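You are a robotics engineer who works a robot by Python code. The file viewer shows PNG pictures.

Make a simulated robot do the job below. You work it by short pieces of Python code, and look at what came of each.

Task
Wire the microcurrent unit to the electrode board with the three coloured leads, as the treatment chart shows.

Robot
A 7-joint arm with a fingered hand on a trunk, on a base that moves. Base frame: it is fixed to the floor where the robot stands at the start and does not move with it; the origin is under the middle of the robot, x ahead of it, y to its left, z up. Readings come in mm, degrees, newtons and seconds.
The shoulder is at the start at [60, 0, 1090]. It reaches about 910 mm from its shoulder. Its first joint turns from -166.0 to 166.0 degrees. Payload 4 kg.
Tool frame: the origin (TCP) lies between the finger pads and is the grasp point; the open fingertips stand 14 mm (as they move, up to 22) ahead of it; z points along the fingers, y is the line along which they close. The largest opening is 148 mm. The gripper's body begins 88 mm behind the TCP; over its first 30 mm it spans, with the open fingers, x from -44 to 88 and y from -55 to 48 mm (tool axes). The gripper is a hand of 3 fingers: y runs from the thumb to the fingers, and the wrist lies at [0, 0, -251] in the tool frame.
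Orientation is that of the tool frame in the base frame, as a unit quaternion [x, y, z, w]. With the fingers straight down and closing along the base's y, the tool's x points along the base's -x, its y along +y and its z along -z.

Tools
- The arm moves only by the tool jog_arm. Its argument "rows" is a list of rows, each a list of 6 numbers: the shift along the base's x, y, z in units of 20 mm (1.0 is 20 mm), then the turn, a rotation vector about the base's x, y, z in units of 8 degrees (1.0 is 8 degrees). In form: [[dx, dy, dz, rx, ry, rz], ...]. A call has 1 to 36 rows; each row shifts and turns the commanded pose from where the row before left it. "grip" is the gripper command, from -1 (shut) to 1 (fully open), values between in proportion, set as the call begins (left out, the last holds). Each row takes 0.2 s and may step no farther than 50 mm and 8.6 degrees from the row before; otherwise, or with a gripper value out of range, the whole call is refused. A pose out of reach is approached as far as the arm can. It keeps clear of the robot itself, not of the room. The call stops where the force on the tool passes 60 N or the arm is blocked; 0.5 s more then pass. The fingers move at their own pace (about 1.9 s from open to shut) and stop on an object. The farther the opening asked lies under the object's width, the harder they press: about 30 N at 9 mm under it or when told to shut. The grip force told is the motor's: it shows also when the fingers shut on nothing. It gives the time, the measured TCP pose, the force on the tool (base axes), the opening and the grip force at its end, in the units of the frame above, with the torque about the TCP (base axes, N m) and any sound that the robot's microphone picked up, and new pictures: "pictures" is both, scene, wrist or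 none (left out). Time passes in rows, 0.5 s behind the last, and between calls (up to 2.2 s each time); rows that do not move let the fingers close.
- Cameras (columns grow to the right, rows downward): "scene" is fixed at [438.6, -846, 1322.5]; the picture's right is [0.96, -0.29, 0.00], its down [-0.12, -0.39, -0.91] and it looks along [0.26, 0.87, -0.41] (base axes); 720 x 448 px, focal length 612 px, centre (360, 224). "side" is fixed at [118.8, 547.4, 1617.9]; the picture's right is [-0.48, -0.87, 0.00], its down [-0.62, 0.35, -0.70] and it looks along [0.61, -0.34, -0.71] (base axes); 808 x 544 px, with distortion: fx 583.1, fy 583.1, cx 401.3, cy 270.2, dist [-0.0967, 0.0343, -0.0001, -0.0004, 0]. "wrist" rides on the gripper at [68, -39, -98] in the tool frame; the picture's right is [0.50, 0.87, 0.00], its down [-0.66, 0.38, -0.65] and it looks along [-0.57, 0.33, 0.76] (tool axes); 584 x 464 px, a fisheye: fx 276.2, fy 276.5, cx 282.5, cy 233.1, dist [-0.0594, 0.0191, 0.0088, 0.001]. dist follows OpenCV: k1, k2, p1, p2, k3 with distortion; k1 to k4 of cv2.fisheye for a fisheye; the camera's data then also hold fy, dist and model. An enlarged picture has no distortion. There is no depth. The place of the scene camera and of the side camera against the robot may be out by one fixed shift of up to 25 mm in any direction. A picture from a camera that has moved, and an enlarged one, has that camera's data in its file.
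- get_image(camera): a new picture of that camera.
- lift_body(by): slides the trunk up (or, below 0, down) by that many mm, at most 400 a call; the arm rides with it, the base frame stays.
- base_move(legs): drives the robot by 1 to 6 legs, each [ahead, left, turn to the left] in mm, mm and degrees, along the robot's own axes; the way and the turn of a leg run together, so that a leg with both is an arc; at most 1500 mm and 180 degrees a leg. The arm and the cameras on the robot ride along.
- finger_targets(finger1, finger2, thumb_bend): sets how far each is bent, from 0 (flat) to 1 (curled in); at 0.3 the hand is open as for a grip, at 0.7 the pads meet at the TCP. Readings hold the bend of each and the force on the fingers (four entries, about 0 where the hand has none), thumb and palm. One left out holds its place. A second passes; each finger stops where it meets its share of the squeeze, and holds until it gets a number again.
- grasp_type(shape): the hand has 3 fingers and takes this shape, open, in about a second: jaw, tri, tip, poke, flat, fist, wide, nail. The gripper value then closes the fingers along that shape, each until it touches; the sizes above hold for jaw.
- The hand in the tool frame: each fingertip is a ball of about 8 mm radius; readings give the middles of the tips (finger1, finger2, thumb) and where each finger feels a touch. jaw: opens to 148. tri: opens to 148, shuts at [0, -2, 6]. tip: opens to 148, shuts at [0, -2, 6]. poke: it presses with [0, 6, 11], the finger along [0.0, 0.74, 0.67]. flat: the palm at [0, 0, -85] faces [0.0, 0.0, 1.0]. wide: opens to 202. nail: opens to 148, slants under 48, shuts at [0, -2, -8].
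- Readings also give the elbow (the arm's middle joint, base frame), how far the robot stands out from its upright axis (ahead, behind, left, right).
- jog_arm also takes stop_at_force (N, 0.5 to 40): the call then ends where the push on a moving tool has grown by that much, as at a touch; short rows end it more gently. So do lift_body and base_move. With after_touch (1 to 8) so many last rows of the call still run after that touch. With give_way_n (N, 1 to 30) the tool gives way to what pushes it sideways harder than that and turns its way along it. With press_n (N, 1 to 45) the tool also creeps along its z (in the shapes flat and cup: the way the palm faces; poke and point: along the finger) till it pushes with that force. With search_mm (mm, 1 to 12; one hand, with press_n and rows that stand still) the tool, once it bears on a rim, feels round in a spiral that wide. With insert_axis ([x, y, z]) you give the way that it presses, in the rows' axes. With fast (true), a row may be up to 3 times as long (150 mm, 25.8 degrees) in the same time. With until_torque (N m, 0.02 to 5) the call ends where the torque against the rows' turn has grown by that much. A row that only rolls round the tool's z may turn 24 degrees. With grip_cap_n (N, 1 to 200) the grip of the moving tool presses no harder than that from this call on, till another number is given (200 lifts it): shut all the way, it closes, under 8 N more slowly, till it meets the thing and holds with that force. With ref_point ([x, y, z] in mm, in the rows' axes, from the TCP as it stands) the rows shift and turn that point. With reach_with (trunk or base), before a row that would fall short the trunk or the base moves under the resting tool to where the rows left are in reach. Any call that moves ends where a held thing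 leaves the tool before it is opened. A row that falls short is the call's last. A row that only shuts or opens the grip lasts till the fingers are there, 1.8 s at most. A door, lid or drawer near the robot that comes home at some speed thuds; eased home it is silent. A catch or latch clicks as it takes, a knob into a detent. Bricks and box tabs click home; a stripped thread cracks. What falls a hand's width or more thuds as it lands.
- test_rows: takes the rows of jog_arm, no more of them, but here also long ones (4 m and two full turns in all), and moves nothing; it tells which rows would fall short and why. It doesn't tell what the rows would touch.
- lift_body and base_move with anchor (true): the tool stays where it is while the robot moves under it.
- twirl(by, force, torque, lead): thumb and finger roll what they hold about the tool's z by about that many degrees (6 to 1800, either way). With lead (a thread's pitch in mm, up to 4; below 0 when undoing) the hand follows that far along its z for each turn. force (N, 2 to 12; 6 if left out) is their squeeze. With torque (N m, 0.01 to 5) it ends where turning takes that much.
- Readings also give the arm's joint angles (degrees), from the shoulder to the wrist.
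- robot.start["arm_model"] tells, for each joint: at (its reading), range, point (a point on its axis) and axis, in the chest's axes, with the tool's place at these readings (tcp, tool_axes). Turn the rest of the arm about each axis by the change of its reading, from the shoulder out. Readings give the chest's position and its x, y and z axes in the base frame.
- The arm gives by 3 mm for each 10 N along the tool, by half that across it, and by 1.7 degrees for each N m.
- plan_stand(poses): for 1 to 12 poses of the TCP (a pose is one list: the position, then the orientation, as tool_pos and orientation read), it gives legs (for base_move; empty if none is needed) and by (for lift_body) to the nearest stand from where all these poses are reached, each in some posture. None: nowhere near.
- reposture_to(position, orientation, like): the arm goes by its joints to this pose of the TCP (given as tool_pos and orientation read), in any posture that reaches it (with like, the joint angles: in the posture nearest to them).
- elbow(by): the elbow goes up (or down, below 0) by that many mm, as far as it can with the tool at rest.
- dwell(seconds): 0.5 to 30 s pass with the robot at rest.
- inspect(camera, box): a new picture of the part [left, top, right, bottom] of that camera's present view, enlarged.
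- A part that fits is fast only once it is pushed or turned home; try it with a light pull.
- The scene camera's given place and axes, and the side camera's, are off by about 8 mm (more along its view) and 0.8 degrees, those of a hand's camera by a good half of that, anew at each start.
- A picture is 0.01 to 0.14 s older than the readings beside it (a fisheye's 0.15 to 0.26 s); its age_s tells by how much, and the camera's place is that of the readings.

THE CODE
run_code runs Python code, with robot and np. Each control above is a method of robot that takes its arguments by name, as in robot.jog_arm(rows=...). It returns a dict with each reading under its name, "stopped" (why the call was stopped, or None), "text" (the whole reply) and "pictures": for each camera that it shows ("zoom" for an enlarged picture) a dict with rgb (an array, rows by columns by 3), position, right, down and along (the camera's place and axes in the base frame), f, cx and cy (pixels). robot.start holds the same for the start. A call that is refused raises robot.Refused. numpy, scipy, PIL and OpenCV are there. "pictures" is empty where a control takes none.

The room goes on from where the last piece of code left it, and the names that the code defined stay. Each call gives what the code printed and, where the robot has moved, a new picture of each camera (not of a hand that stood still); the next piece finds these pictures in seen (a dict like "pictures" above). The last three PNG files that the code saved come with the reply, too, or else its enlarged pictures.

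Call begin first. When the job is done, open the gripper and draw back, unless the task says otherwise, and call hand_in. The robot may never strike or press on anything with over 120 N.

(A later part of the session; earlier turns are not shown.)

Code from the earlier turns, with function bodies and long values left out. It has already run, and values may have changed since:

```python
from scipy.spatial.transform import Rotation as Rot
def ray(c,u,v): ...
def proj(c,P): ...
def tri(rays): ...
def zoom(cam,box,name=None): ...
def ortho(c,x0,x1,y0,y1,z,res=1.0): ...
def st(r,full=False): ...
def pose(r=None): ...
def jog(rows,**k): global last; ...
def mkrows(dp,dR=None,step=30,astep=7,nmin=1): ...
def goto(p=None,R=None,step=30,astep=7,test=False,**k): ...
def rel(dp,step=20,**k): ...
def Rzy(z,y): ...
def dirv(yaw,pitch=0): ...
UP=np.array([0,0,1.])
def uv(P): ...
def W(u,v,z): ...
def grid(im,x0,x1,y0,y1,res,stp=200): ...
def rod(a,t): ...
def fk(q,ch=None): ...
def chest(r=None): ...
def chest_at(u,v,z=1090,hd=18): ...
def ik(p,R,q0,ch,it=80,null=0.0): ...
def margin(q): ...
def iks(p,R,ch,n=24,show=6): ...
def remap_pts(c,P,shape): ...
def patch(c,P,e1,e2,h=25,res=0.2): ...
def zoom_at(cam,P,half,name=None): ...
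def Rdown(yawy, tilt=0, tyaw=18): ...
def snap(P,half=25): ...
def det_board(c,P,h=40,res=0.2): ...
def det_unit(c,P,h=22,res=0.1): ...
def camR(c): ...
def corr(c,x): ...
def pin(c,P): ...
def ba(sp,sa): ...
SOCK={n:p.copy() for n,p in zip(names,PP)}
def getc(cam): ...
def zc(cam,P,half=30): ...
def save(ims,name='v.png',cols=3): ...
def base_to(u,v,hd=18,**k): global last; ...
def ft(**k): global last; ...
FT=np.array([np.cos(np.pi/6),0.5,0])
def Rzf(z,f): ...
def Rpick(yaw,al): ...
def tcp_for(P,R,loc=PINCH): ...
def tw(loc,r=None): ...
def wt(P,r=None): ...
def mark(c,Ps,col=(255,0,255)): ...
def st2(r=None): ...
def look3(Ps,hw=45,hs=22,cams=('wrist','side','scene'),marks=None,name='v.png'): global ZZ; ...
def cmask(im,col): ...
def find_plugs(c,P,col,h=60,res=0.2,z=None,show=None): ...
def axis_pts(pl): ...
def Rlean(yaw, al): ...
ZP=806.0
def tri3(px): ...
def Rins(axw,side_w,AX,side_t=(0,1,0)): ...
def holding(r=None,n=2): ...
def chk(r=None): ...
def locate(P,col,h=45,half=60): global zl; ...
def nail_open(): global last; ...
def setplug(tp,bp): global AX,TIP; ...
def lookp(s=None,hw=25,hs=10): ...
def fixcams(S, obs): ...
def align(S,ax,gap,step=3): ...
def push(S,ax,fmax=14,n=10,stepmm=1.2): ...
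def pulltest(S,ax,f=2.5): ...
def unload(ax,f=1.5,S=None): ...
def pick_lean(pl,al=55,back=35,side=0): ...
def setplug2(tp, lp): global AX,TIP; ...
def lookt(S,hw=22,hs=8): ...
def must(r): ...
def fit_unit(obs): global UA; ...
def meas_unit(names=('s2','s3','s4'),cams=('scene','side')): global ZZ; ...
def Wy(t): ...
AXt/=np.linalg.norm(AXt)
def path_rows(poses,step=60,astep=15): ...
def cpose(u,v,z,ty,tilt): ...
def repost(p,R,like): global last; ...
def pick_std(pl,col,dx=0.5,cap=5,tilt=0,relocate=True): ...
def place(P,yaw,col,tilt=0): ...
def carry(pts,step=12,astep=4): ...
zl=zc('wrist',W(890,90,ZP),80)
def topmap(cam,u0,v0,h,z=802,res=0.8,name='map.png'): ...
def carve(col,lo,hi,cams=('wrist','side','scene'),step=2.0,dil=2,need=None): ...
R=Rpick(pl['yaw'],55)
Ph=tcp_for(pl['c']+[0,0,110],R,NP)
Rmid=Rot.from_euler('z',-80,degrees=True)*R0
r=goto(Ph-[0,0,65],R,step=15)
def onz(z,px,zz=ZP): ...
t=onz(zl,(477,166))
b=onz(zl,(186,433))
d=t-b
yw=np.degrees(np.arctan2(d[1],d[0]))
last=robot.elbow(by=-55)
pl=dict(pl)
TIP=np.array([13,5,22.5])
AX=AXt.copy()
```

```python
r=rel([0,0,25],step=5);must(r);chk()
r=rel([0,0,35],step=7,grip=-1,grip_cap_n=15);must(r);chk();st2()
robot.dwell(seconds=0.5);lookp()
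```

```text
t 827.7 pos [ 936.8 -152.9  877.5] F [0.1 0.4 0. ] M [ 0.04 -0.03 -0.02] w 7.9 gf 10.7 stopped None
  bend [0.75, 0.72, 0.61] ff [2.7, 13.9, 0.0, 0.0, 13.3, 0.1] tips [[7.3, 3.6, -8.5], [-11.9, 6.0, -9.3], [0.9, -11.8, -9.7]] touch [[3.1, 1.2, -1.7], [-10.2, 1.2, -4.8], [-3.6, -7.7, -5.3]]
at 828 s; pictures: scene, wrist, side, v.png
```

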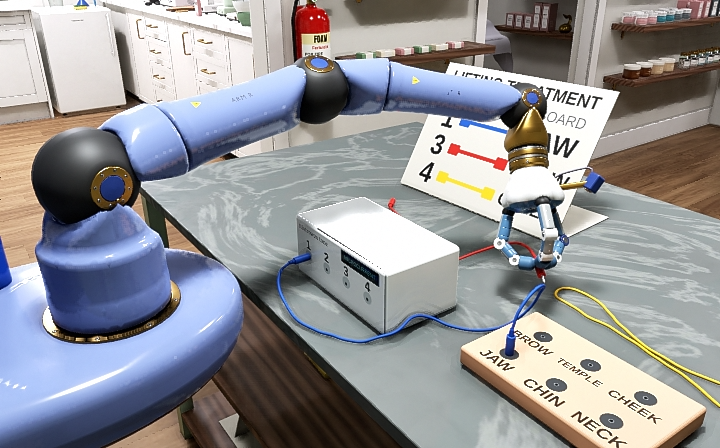

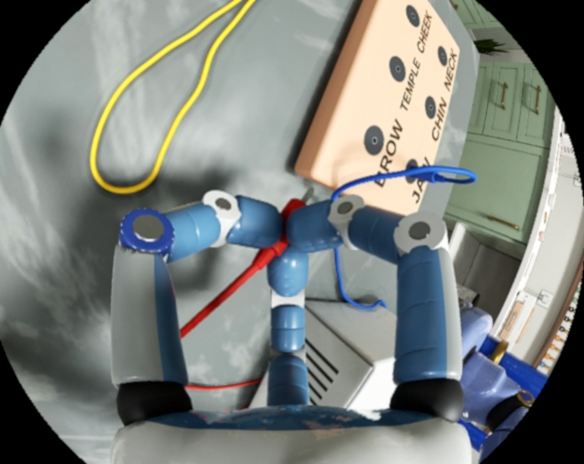

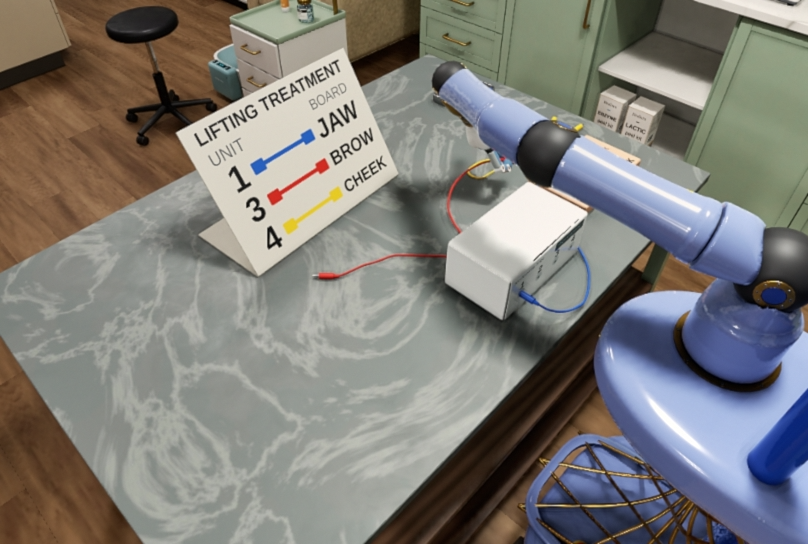

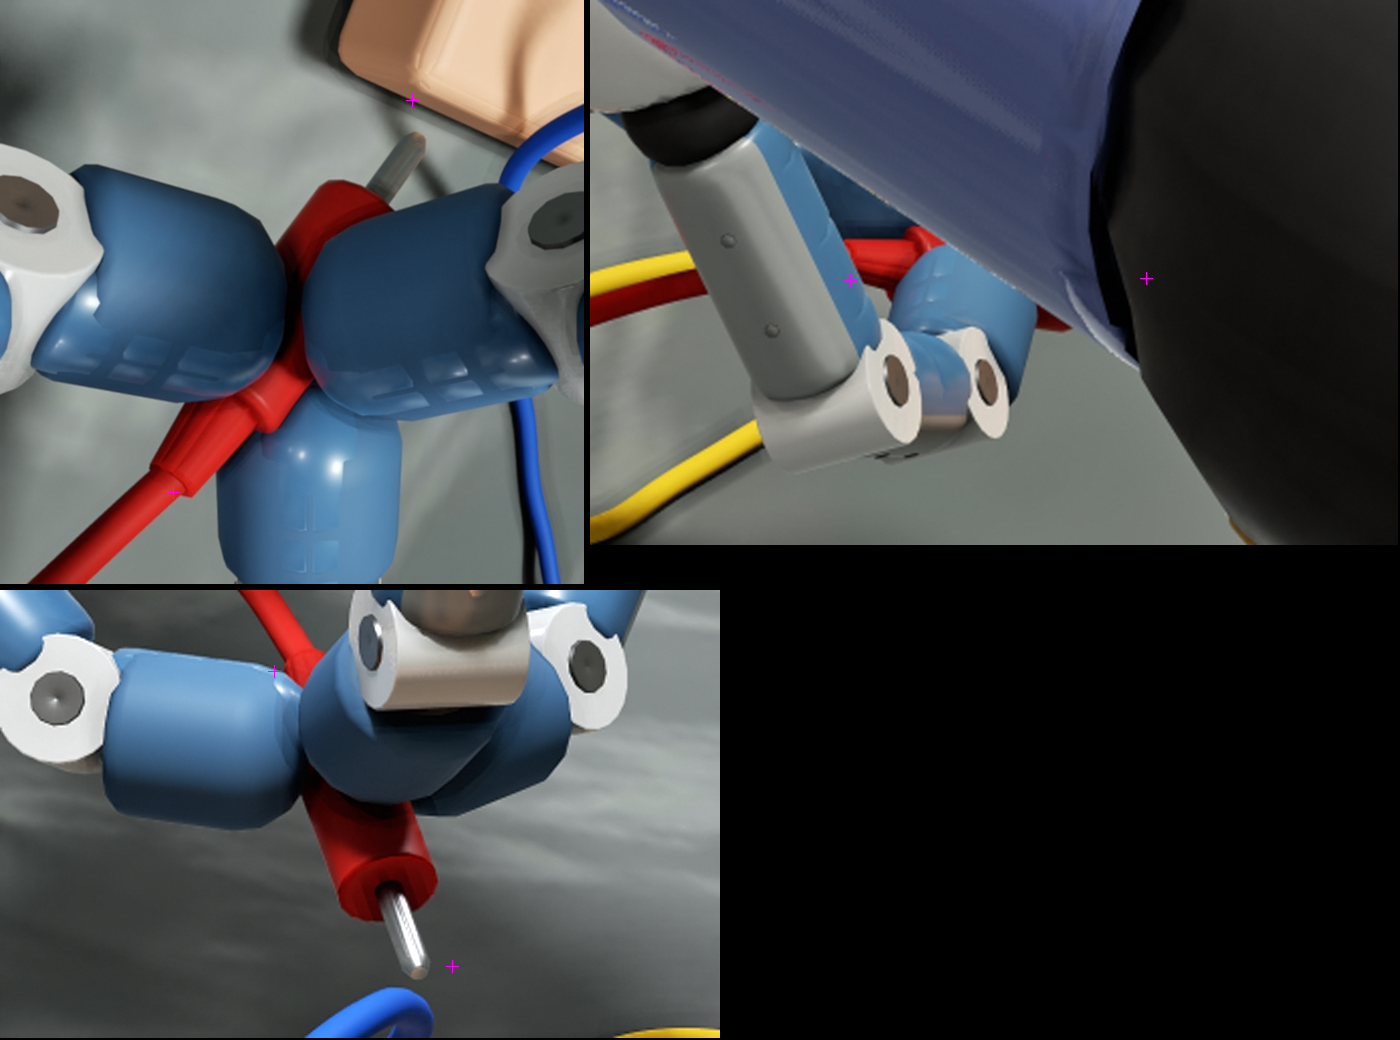

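```python
setplug([(421,135),None,(419,974)],[(169,481),None,(303,659)])
Rb=Rins(-UP,dirv(Wy(115)),AX,-FT)
p0,R0=pose();Rh=Rot.from_rotvec(0.5*(Rb*R0.inv()).as_rotvec())*R0;print((Rb*R0.inv()).magnitude()*57.3)
Rb1=Rins(-UP,dirv(Wy(75)),AX,-FT)
P1=W(860,-450,880)
print(robot.test_rows(rows=path_rows([(tcp_for(P1,Rb1,TIP),Rb1)]))['text'])
```

```text
err [0.56 0.56] [0.26 0.26] len 52.371815437701876
TIP [ 9.98  8.26 22.83] AX [49.65 32.15 80.63] alpha 36.266304984113454 side 1.728798751392816 world axis [-23.46 -91.9  -31.69]
  along -28.1 s -1.8 n 14.8
  along -37.5 s 10.1 n 2.8
  along -37.2 s -11.7 n 4.8
88.27164404051548
every row is in reach
fingertips at the last pose, as now bent (base frame): [[958.0, -176.0, 909.0], [946.0, -164.0, 917.0], [968.0, -165.0, 917.0]]
at 828 s; pictures: scene, wrist, side
```

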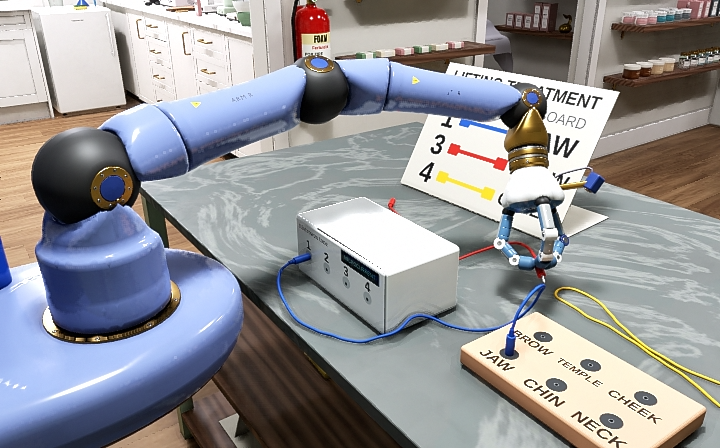

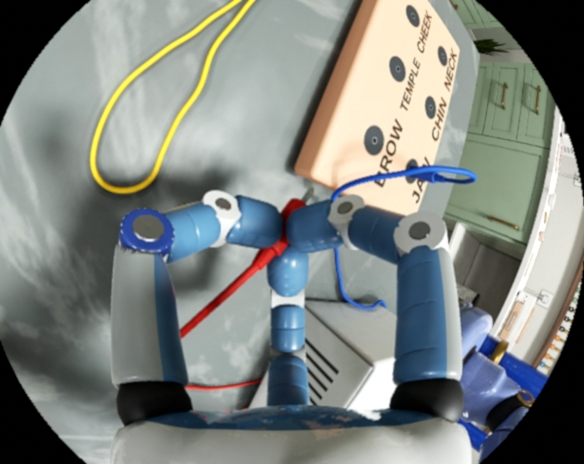

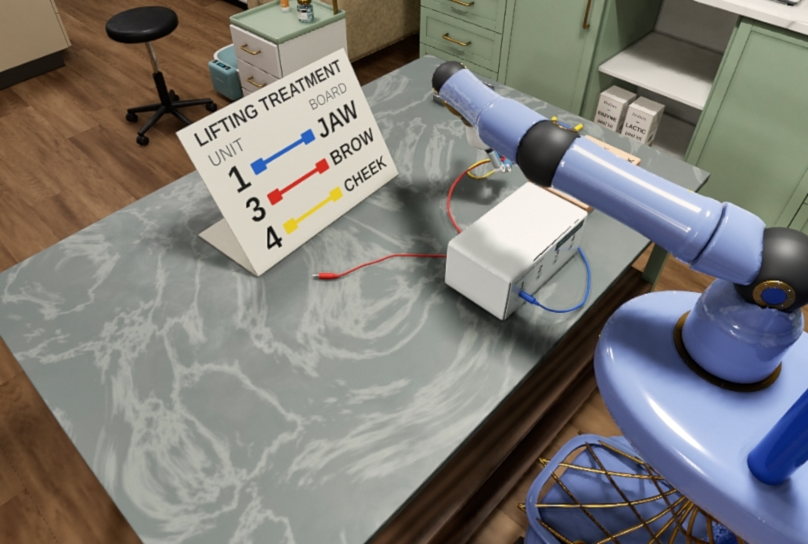

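```python
r=goto(tcp_for(W(860,-450,870),Rb1,TIP),Rb1,step=8,astep=3.5);must(r);chk();st2();print(r['joint angles'])
base_to(226,-500,anchor=True);chk();print(last['joint angles'],uv(tw(TIP)),last['finger forces'])
```

```text
t 832.9 pos [ 956.1 -165.3  895. ] F [-0.8  0.3 -0.5] M [ 0.   -0.05  0.  ] w 7.8 gf 10.5 stopped None
  bend [0.75, 0.72, 0.61] ff [2.5, 12.3, 0.1, 0.0, 12.2, 0.0] tips [[7.3, 3.6, -8.5], [-10.6, 6.1, -9.3], [0.9, -11.8, -9.7]] touch [[1.9, 1.1, -1.6], [-10.4, 0.3, -4.3], [-3.9, -7.9, -5.2]]
[22.8, 68.7, -32.0, 46.0, 62.6, 90.6, 113.3]
base [ 226.23 -503.03 1075.4 ] [371.4, -414.3, 17.2] None
[-10.0, 49.3, -29.4, 86.0, 67.8, 65.5, 115.3] [ 857.93 -451.49  869.97] [2.2, 12.5, 0.1, 0.0, 12.3, 0.0]
at 839 s; pictures: scene, wrist, side
```

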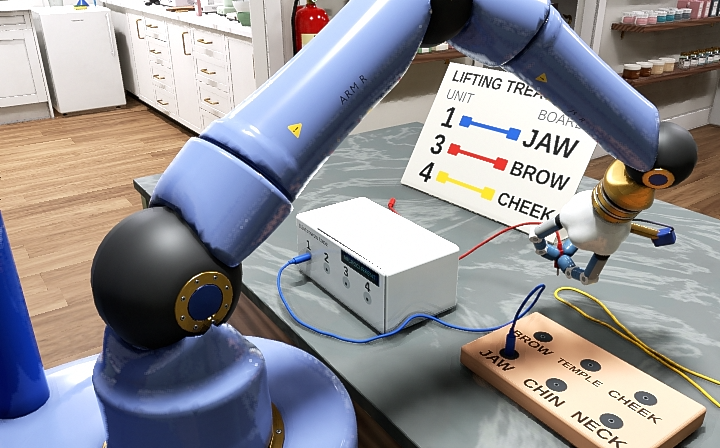

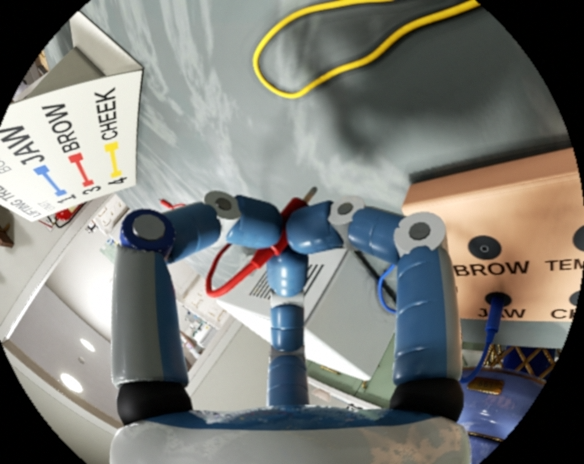

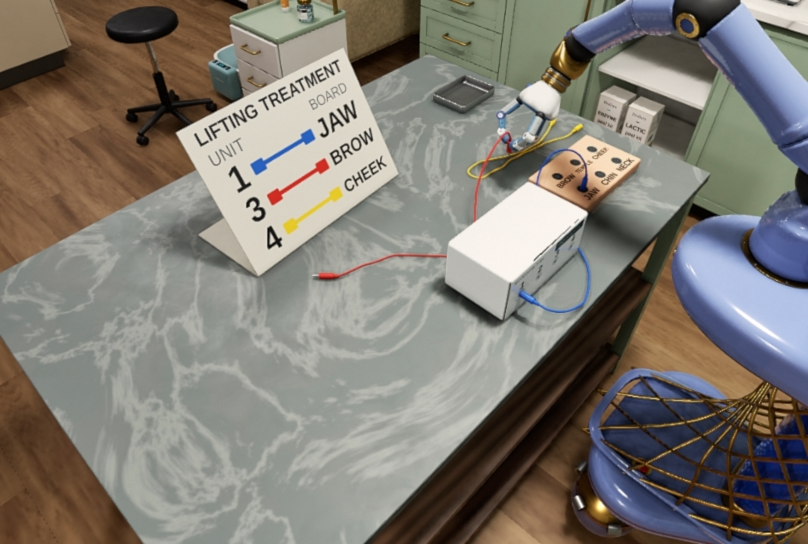

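```python
S=SOCK['brow'];Rb=Rins(-UP,dirv(Wy(112)),AX,-FT)
wp=[(tcp_for(W(835,-530,858),Rb1,TIP),Rb1),(tcp_for(W(785,-555,852),Rb,TIP),Rb),(tcp_for(S+[0,0,14],Rb,TIP),Rb)]
t=robot.test_rows(rows=path_rows(wp+[(tcp_for(S-[0,0,14],Rb,TIP),Rb)]))['text'];print(t);assert 'every row' in t
for p,R in wp:
    r=goto(p,R,step=7,astep=3.5);must(r);chk();print(r['joint angles'],r['finger forces'],r['contact_force'])
robot.dwell(seconds=0.5);lookt(S)
```

```text
every row is in reach
fingertips at the last pose, as now bent (base frame): [[894.0, -263.0, 847.0], [880.0, -260.0, 855.0], [896.0, -247.0, 855.0]]
[-1.5, 51.0, -29.7, 87.0, 66.5, 68.9, 107.1] [3.0, 12.1, 0.0, 0.0, 12.0, 0.0] [-0.9, 0.5, 0.2]
[3.9, 59.2, -27.1, 70.0, 48.1, 87.8, 87.5] [3.5, 11.7, 0.0, 0.0, 12.4, 0.0] [0.3, 0.7, -0.3]
[-2.1, 54.9, -27.7, 81.3, 50.2, 82.3, 85.0] [2.6, 12.0, 0.0, 0.0, 12.6, 0.1] [-0.2, -0.5, 0.4]
at 847 s; pictures: scene, wrist, side, v.png
```

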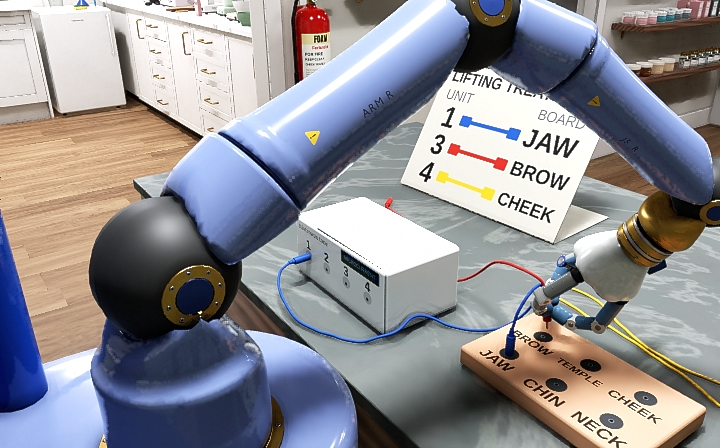

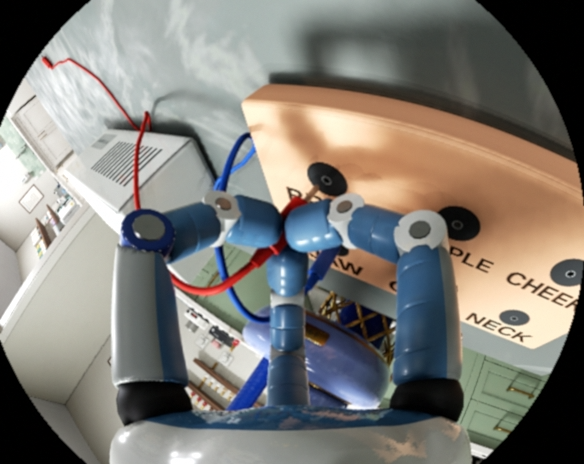

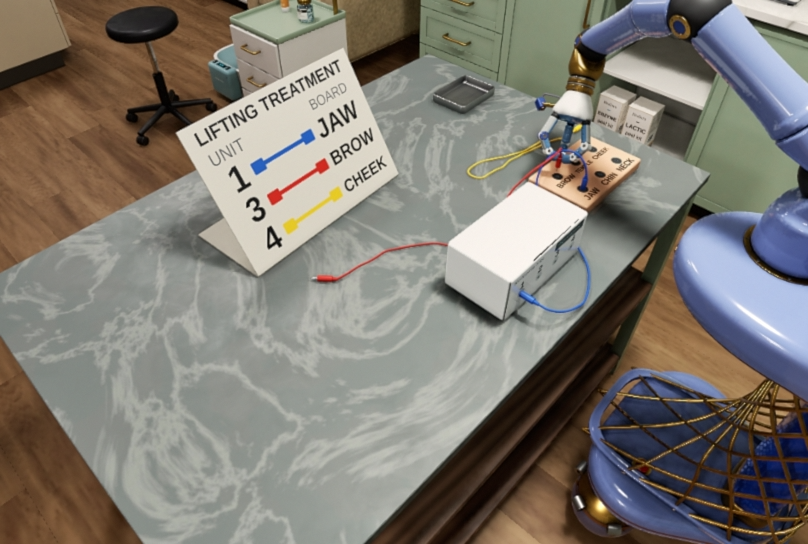

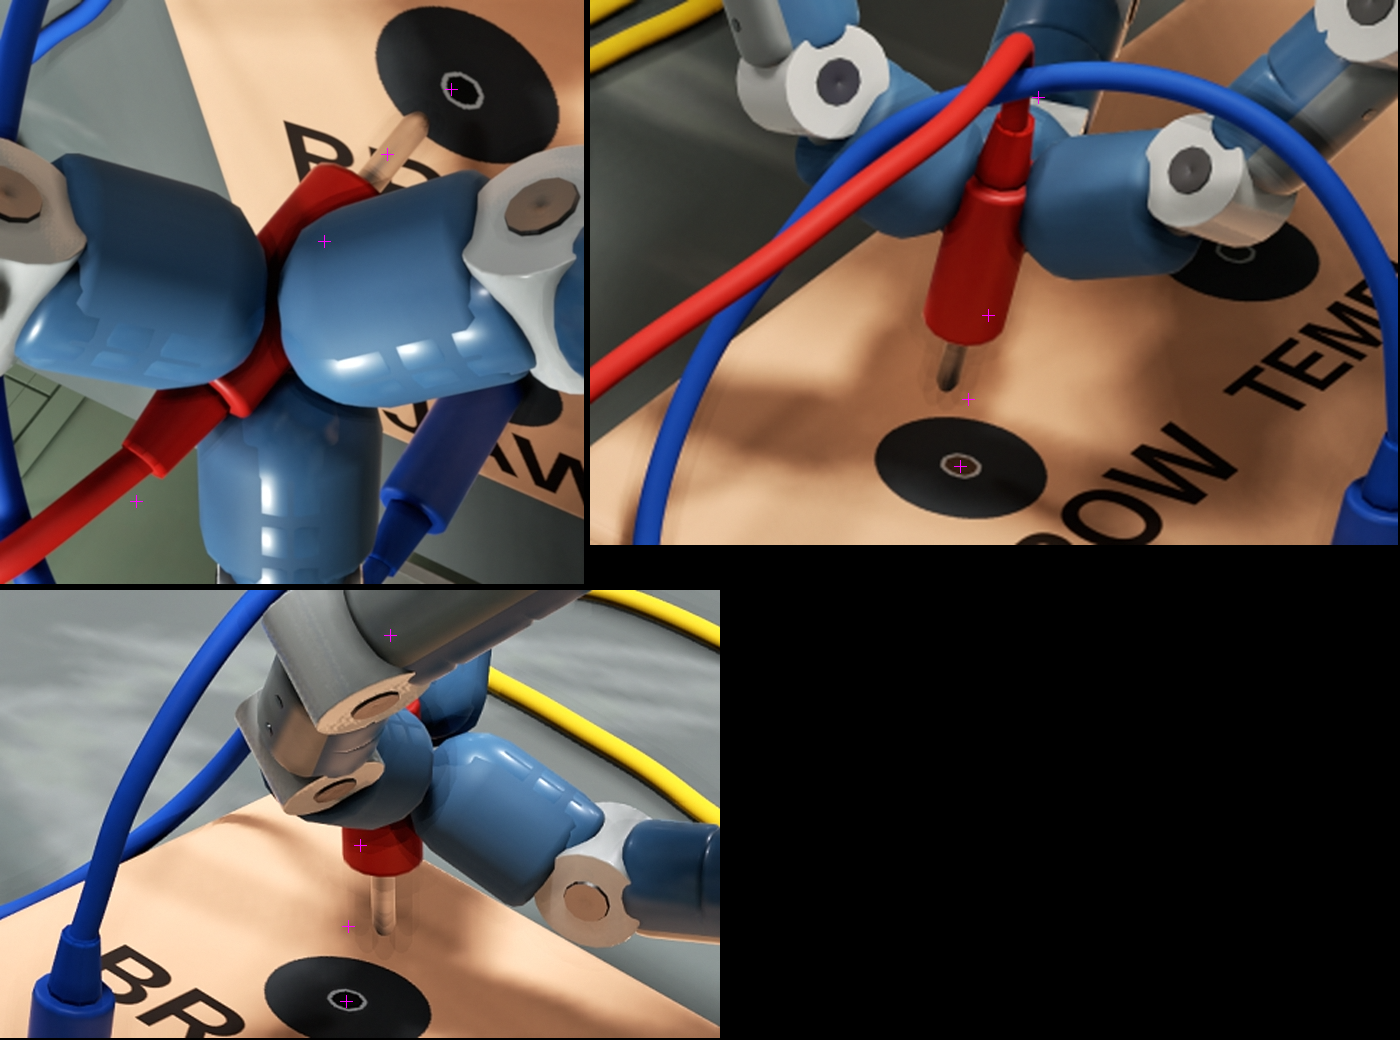

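```python
fixcams(S,[(462,91),(960,466),(347,1000)])
setplug([(424,115),(947,390),(383,936)],[(145,460),(1014,126),None])
r=align(S,-UP,4);must(r);chk()
robot.dwell(seconds=0.5);lookt(S)
```

```text
shift [-0.09  1.37  0.45]
  shift [ 0.02  0.06 -0.04]
  shift [-0.13 -0.03 -0.16]
err [0.21 0.21 0.05] [0.18 0.18] len 51.735096440495965
TIP [16.3   7.56 22.34] AX [60.39 34.32 71.94] alpha 43.999006786501326 side -0.2716717519913181 world axis [ 10.82  -8.24 -99.07]
  along -29.2 s 1.1 n 14.7
  along -38.6 s 12.1 n 3.3
  along -38.6 s -9.3 n 4.0
turn 7.8 tip off [5.49 0.7  6.39]
at 848 s; pictures: scene, wrist, side, v.png
```

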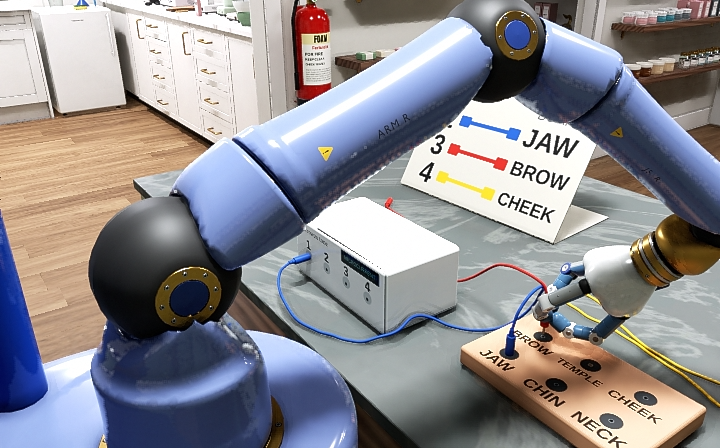

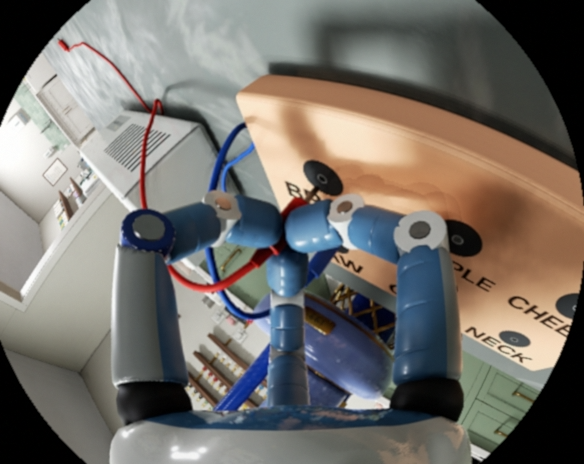

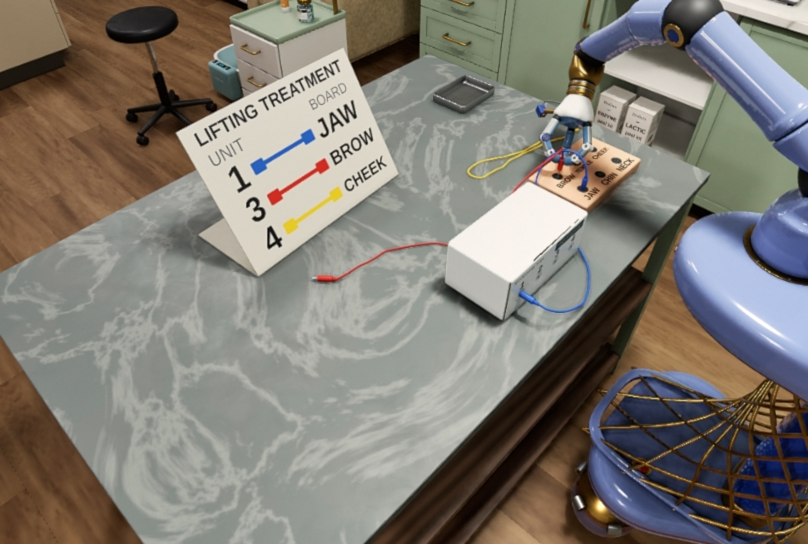

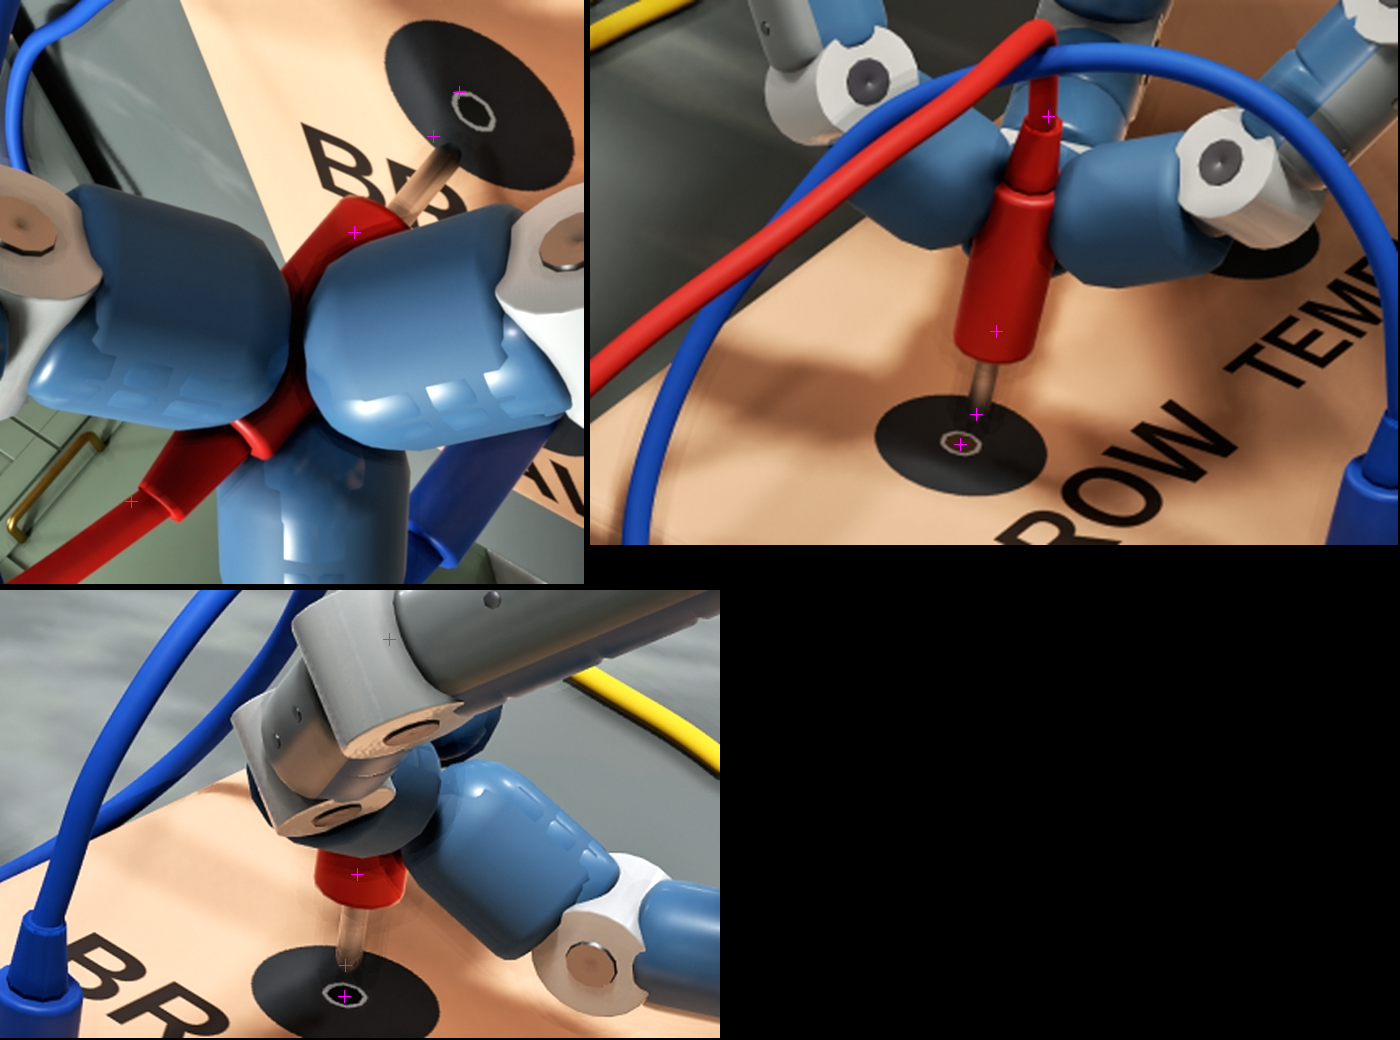

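```python
fixcams(S,[(473,111),(960,444),(345,995)])
print('joint',tri3([(556,243),None,(591,963)])[0]-S)
setplug([(454,151),(978,416),(346,970)],[(160,504),(1043,124),None])
r=align(S,-UP,2,step=1.5);must(r);chk()
robot.dwell(seconds=0.5)
look3(np.array([S,S+[0,0,22]]),hw=22,hs=7,marks=np.array([S,tw(TIP)]))
```

```text
shift [ 0.98  2.36 -0.54]
  shift [0.06 0.04 0.02]
  shift [-0.1  -0.05 -0.15]
joint [ 20.23 -21.05  17.91]
err [0.18 0.23 0.14] [0.12 0.12] len 51.18932845906221
TIP [16.86  8.13 22.55] AX [59.2  35.48 72.36] alpha 43.64373043494796 side 0.6456730408379523 world axis [ -1.12  -0.19 -99.99]
  along -30.0 s 1.4 n 14.1
  along -39.1 s 12.5 n 2.6
  along -39.4 s -8.9 n 3.3
turn 0.7 tip off [-1.07 -1.1   3.14]
at 850 s; pictures: scene, wrist, side, v.png
```

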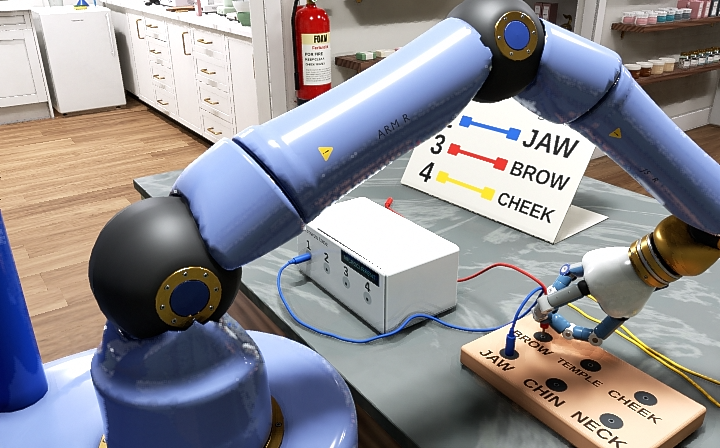

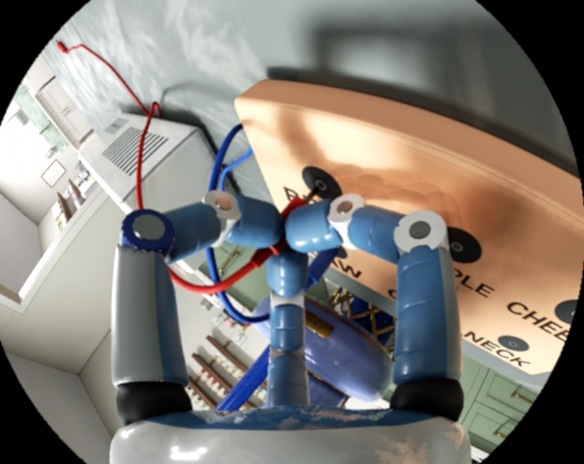

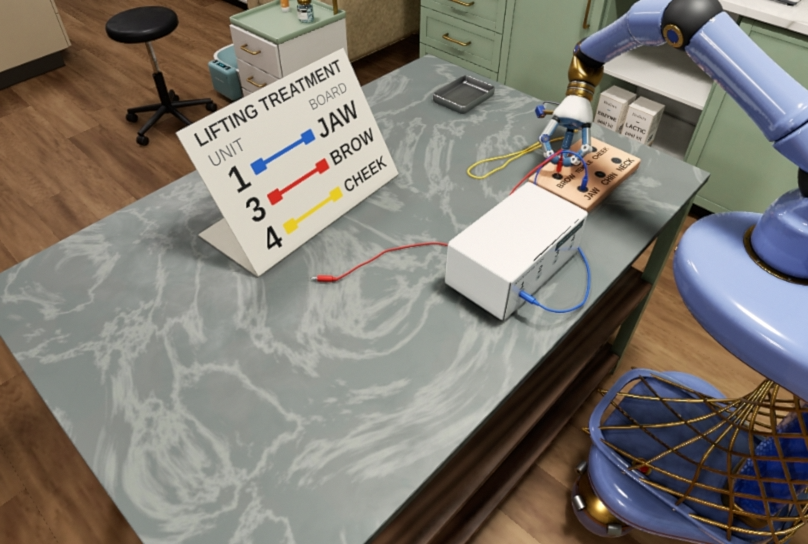

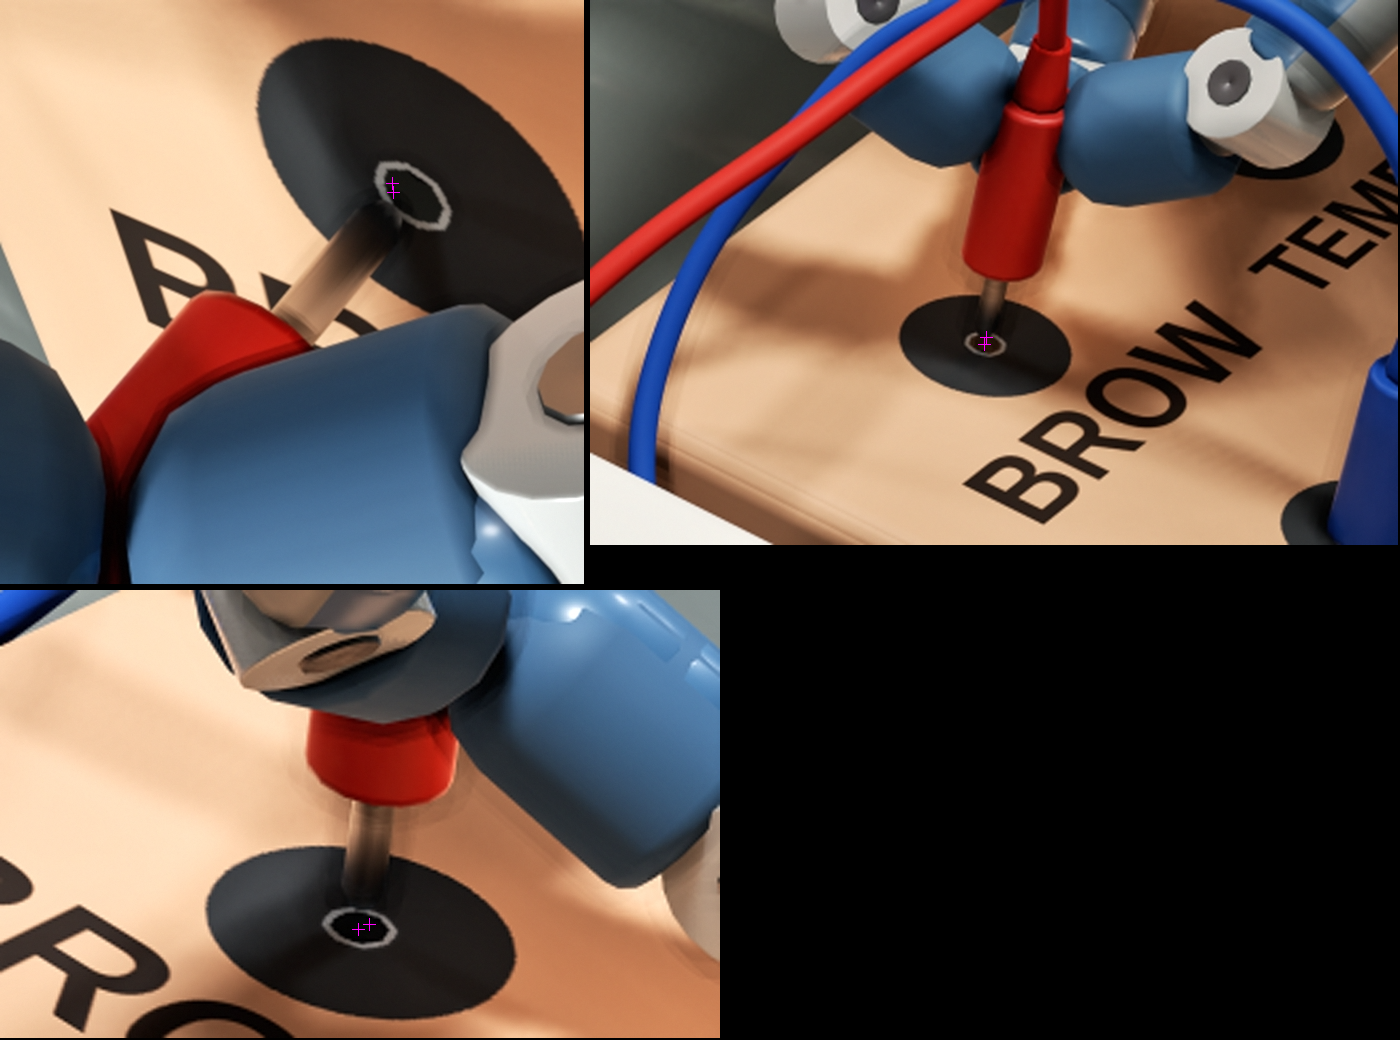

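```python
print(tw(TIP)-S)
push(S,-UP,fmax=6,n=5,stepmm=1.2)
look3(np.array([S,S+[0,0,30],S+30*dirv(Wy(292))]),hw=22,hs=7,marks=np.array([S]))
```

```text
[ 0.53 -0.54  0.84]
depth -0.0 Fax 0.2 F [0.15 0.11 0.17] ff [2.5, 12.7, 0.1, 0.0, 12.1, 0.0] t1 [2.4, 1.3, -2.8] None []
depth 1.0 Fax 0.3 F [-0.01  0.47  0.26] ff [2.4, 12.6, 0.0, 0.1, 12.3, 0.1] t1 [1.1, 1.3, -2.4] None []
depth 2.5 Fax 0.3 F [-0.07 -0.57  0.34] ff [2.4, 12.9, 0.1, 0.1, 12.3, 0.1] t1 [2.7, 1.8, -1.6] None []
depth 3.1 Fax 0.8 F [ 0.07 -0.17  0.79] ff [2.0, 13.1, 0.0, 0.1, 12.8, 0.0] t1 [2.1, 1.3, -2.1] None []
depth 5.1 Fax 2.2 F [-0.3   0.08  2.19] ff [4.7, 15.1, 0.0, 0.0, 15.2, 0.0] t1 [0.7, 1.1, -4.5] None []
at 855 s; pictures: scene, wrist, side, v.png
```

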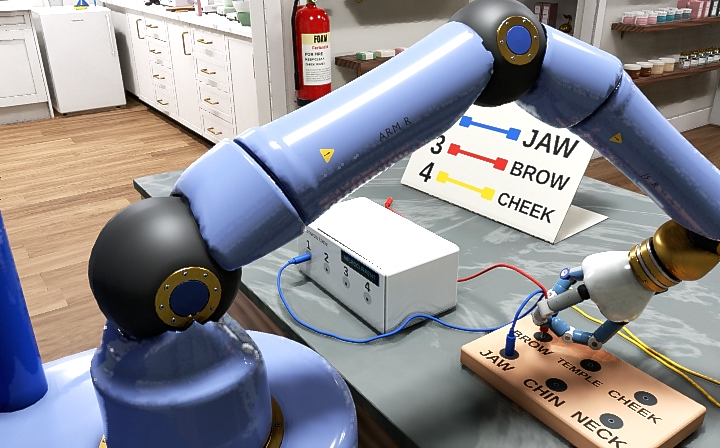

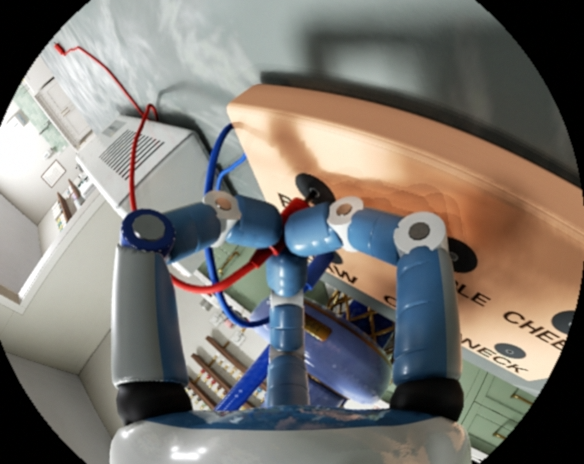

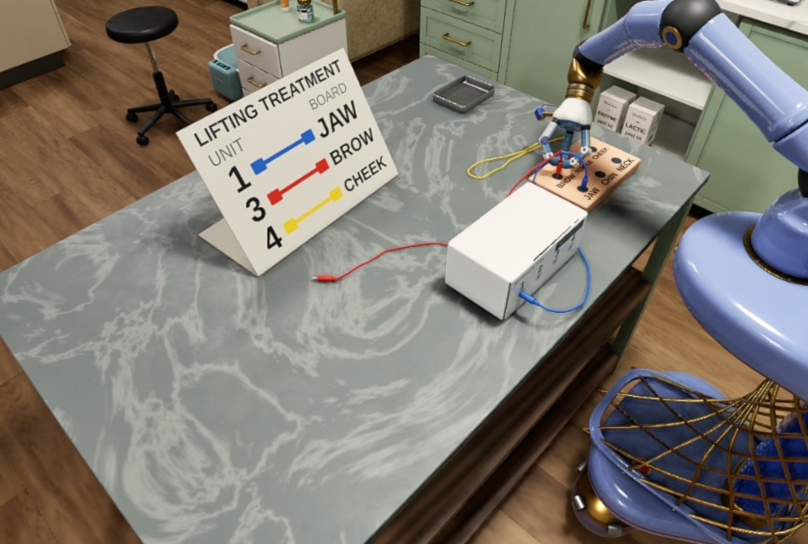

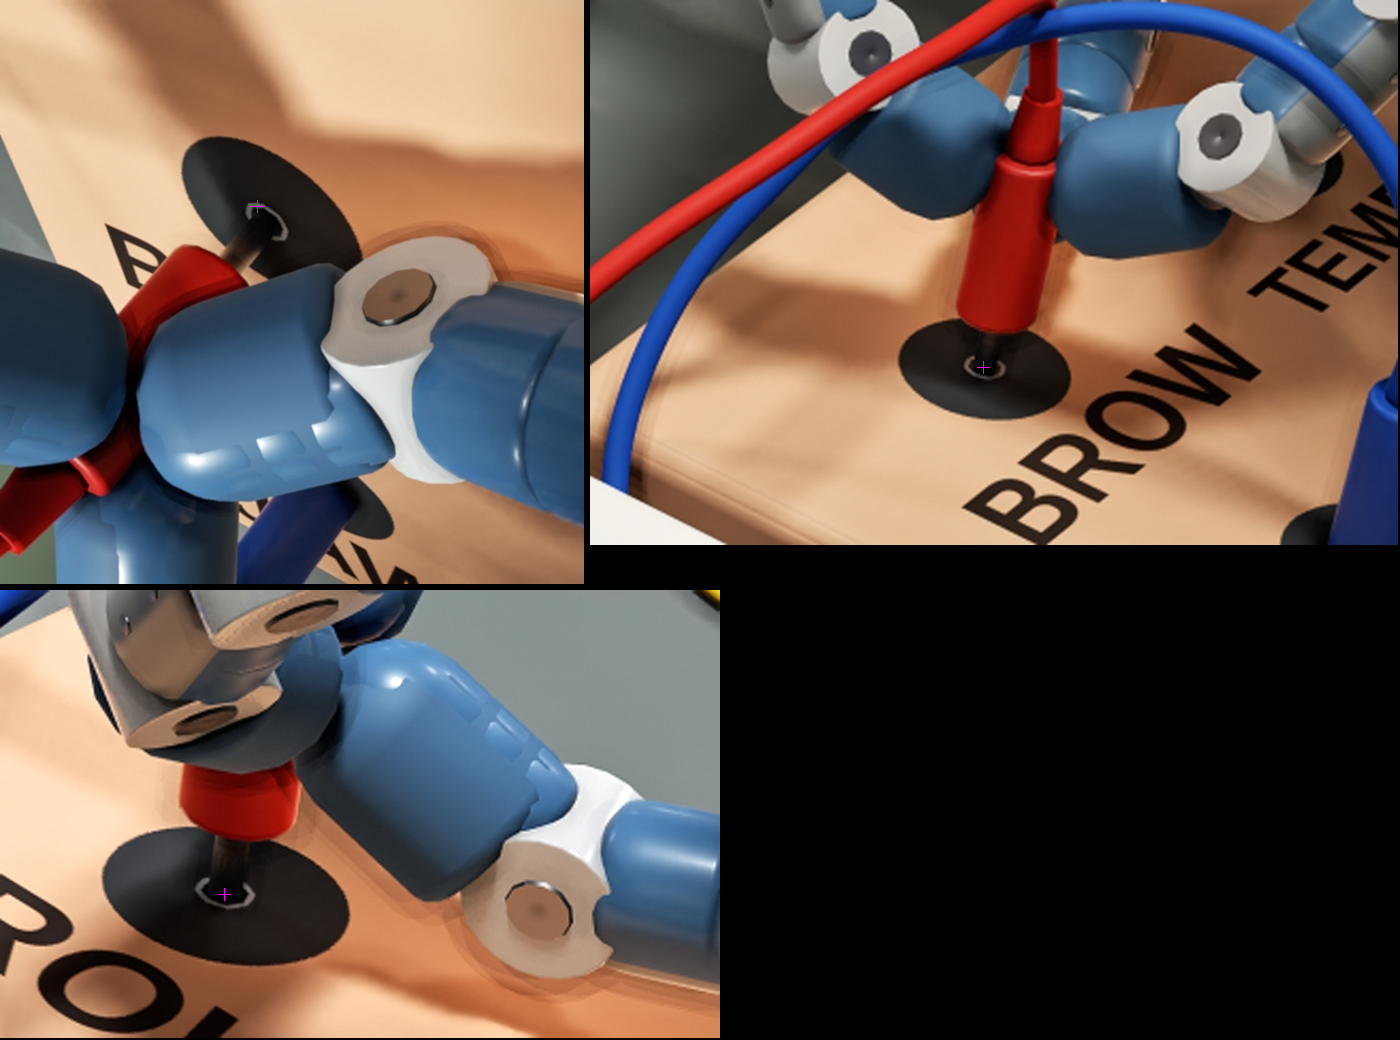

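```python
def rock(axis,deg,ax,adv,S):
    global TIP,AX
    p,R=pose();f=np.array(last['fingertips']);Pc=tw((f[1]+f[2])/2);t0=tw(TIP);a0=R.apply(AX)
    dR=Rot.from_rotvec(np.radians(deg)*np.array(axis));p2=Pc+dR.apply(p-Pc)+adv*np.array(ax)
    rows=[list((p2-p)/40)+list(np.array(axis)*deg/16)]*2+[[0]*6]*2
    r=jog(rows);TIP=wt(t0+adv*np.array(ax));AX=pose()[1].inv().apply(a0)
    F=np.array(r.get('mean force',r['contact_force']))
    print('depth %.1f'%((tw(TIP)-S)@ax),'F',F,'ff',r['finger forces'],r['stopped'],[l for l in r['text'].split('\n') if 'heard' in l]);return r
axr=dirv(Wy(112)+90)
rock(axr,3,-UP,0.3,S);rock(axr,3,-UP,1.0,S);rock(axr,3,-UP,1.2,S)
look3(np.array([S,S+[0,0,30],S+30*dirv(Wy(292))]),hw=22,hs=7,marks=np.array([S,S+[0,0,30]]))
```

```text
depth 5.4 F [-0.56  0.43  1.73] ff [2.5, 14.1, 0.0, 0.0, 14.3, 0.0] None []
depth 6.4 F [-0.5   1.17  3.2 ] ff [4.3, 16.3, 0.1, 0.0, 17.3, 0.0] None []
depth 7.6 F [-1.14  1.27  2.91] ff [3.5, 16.8, 0.1, 0.1, 17.8, 0.0] None []
at 858 s; pictures: scene, wrist, side, v.png
```

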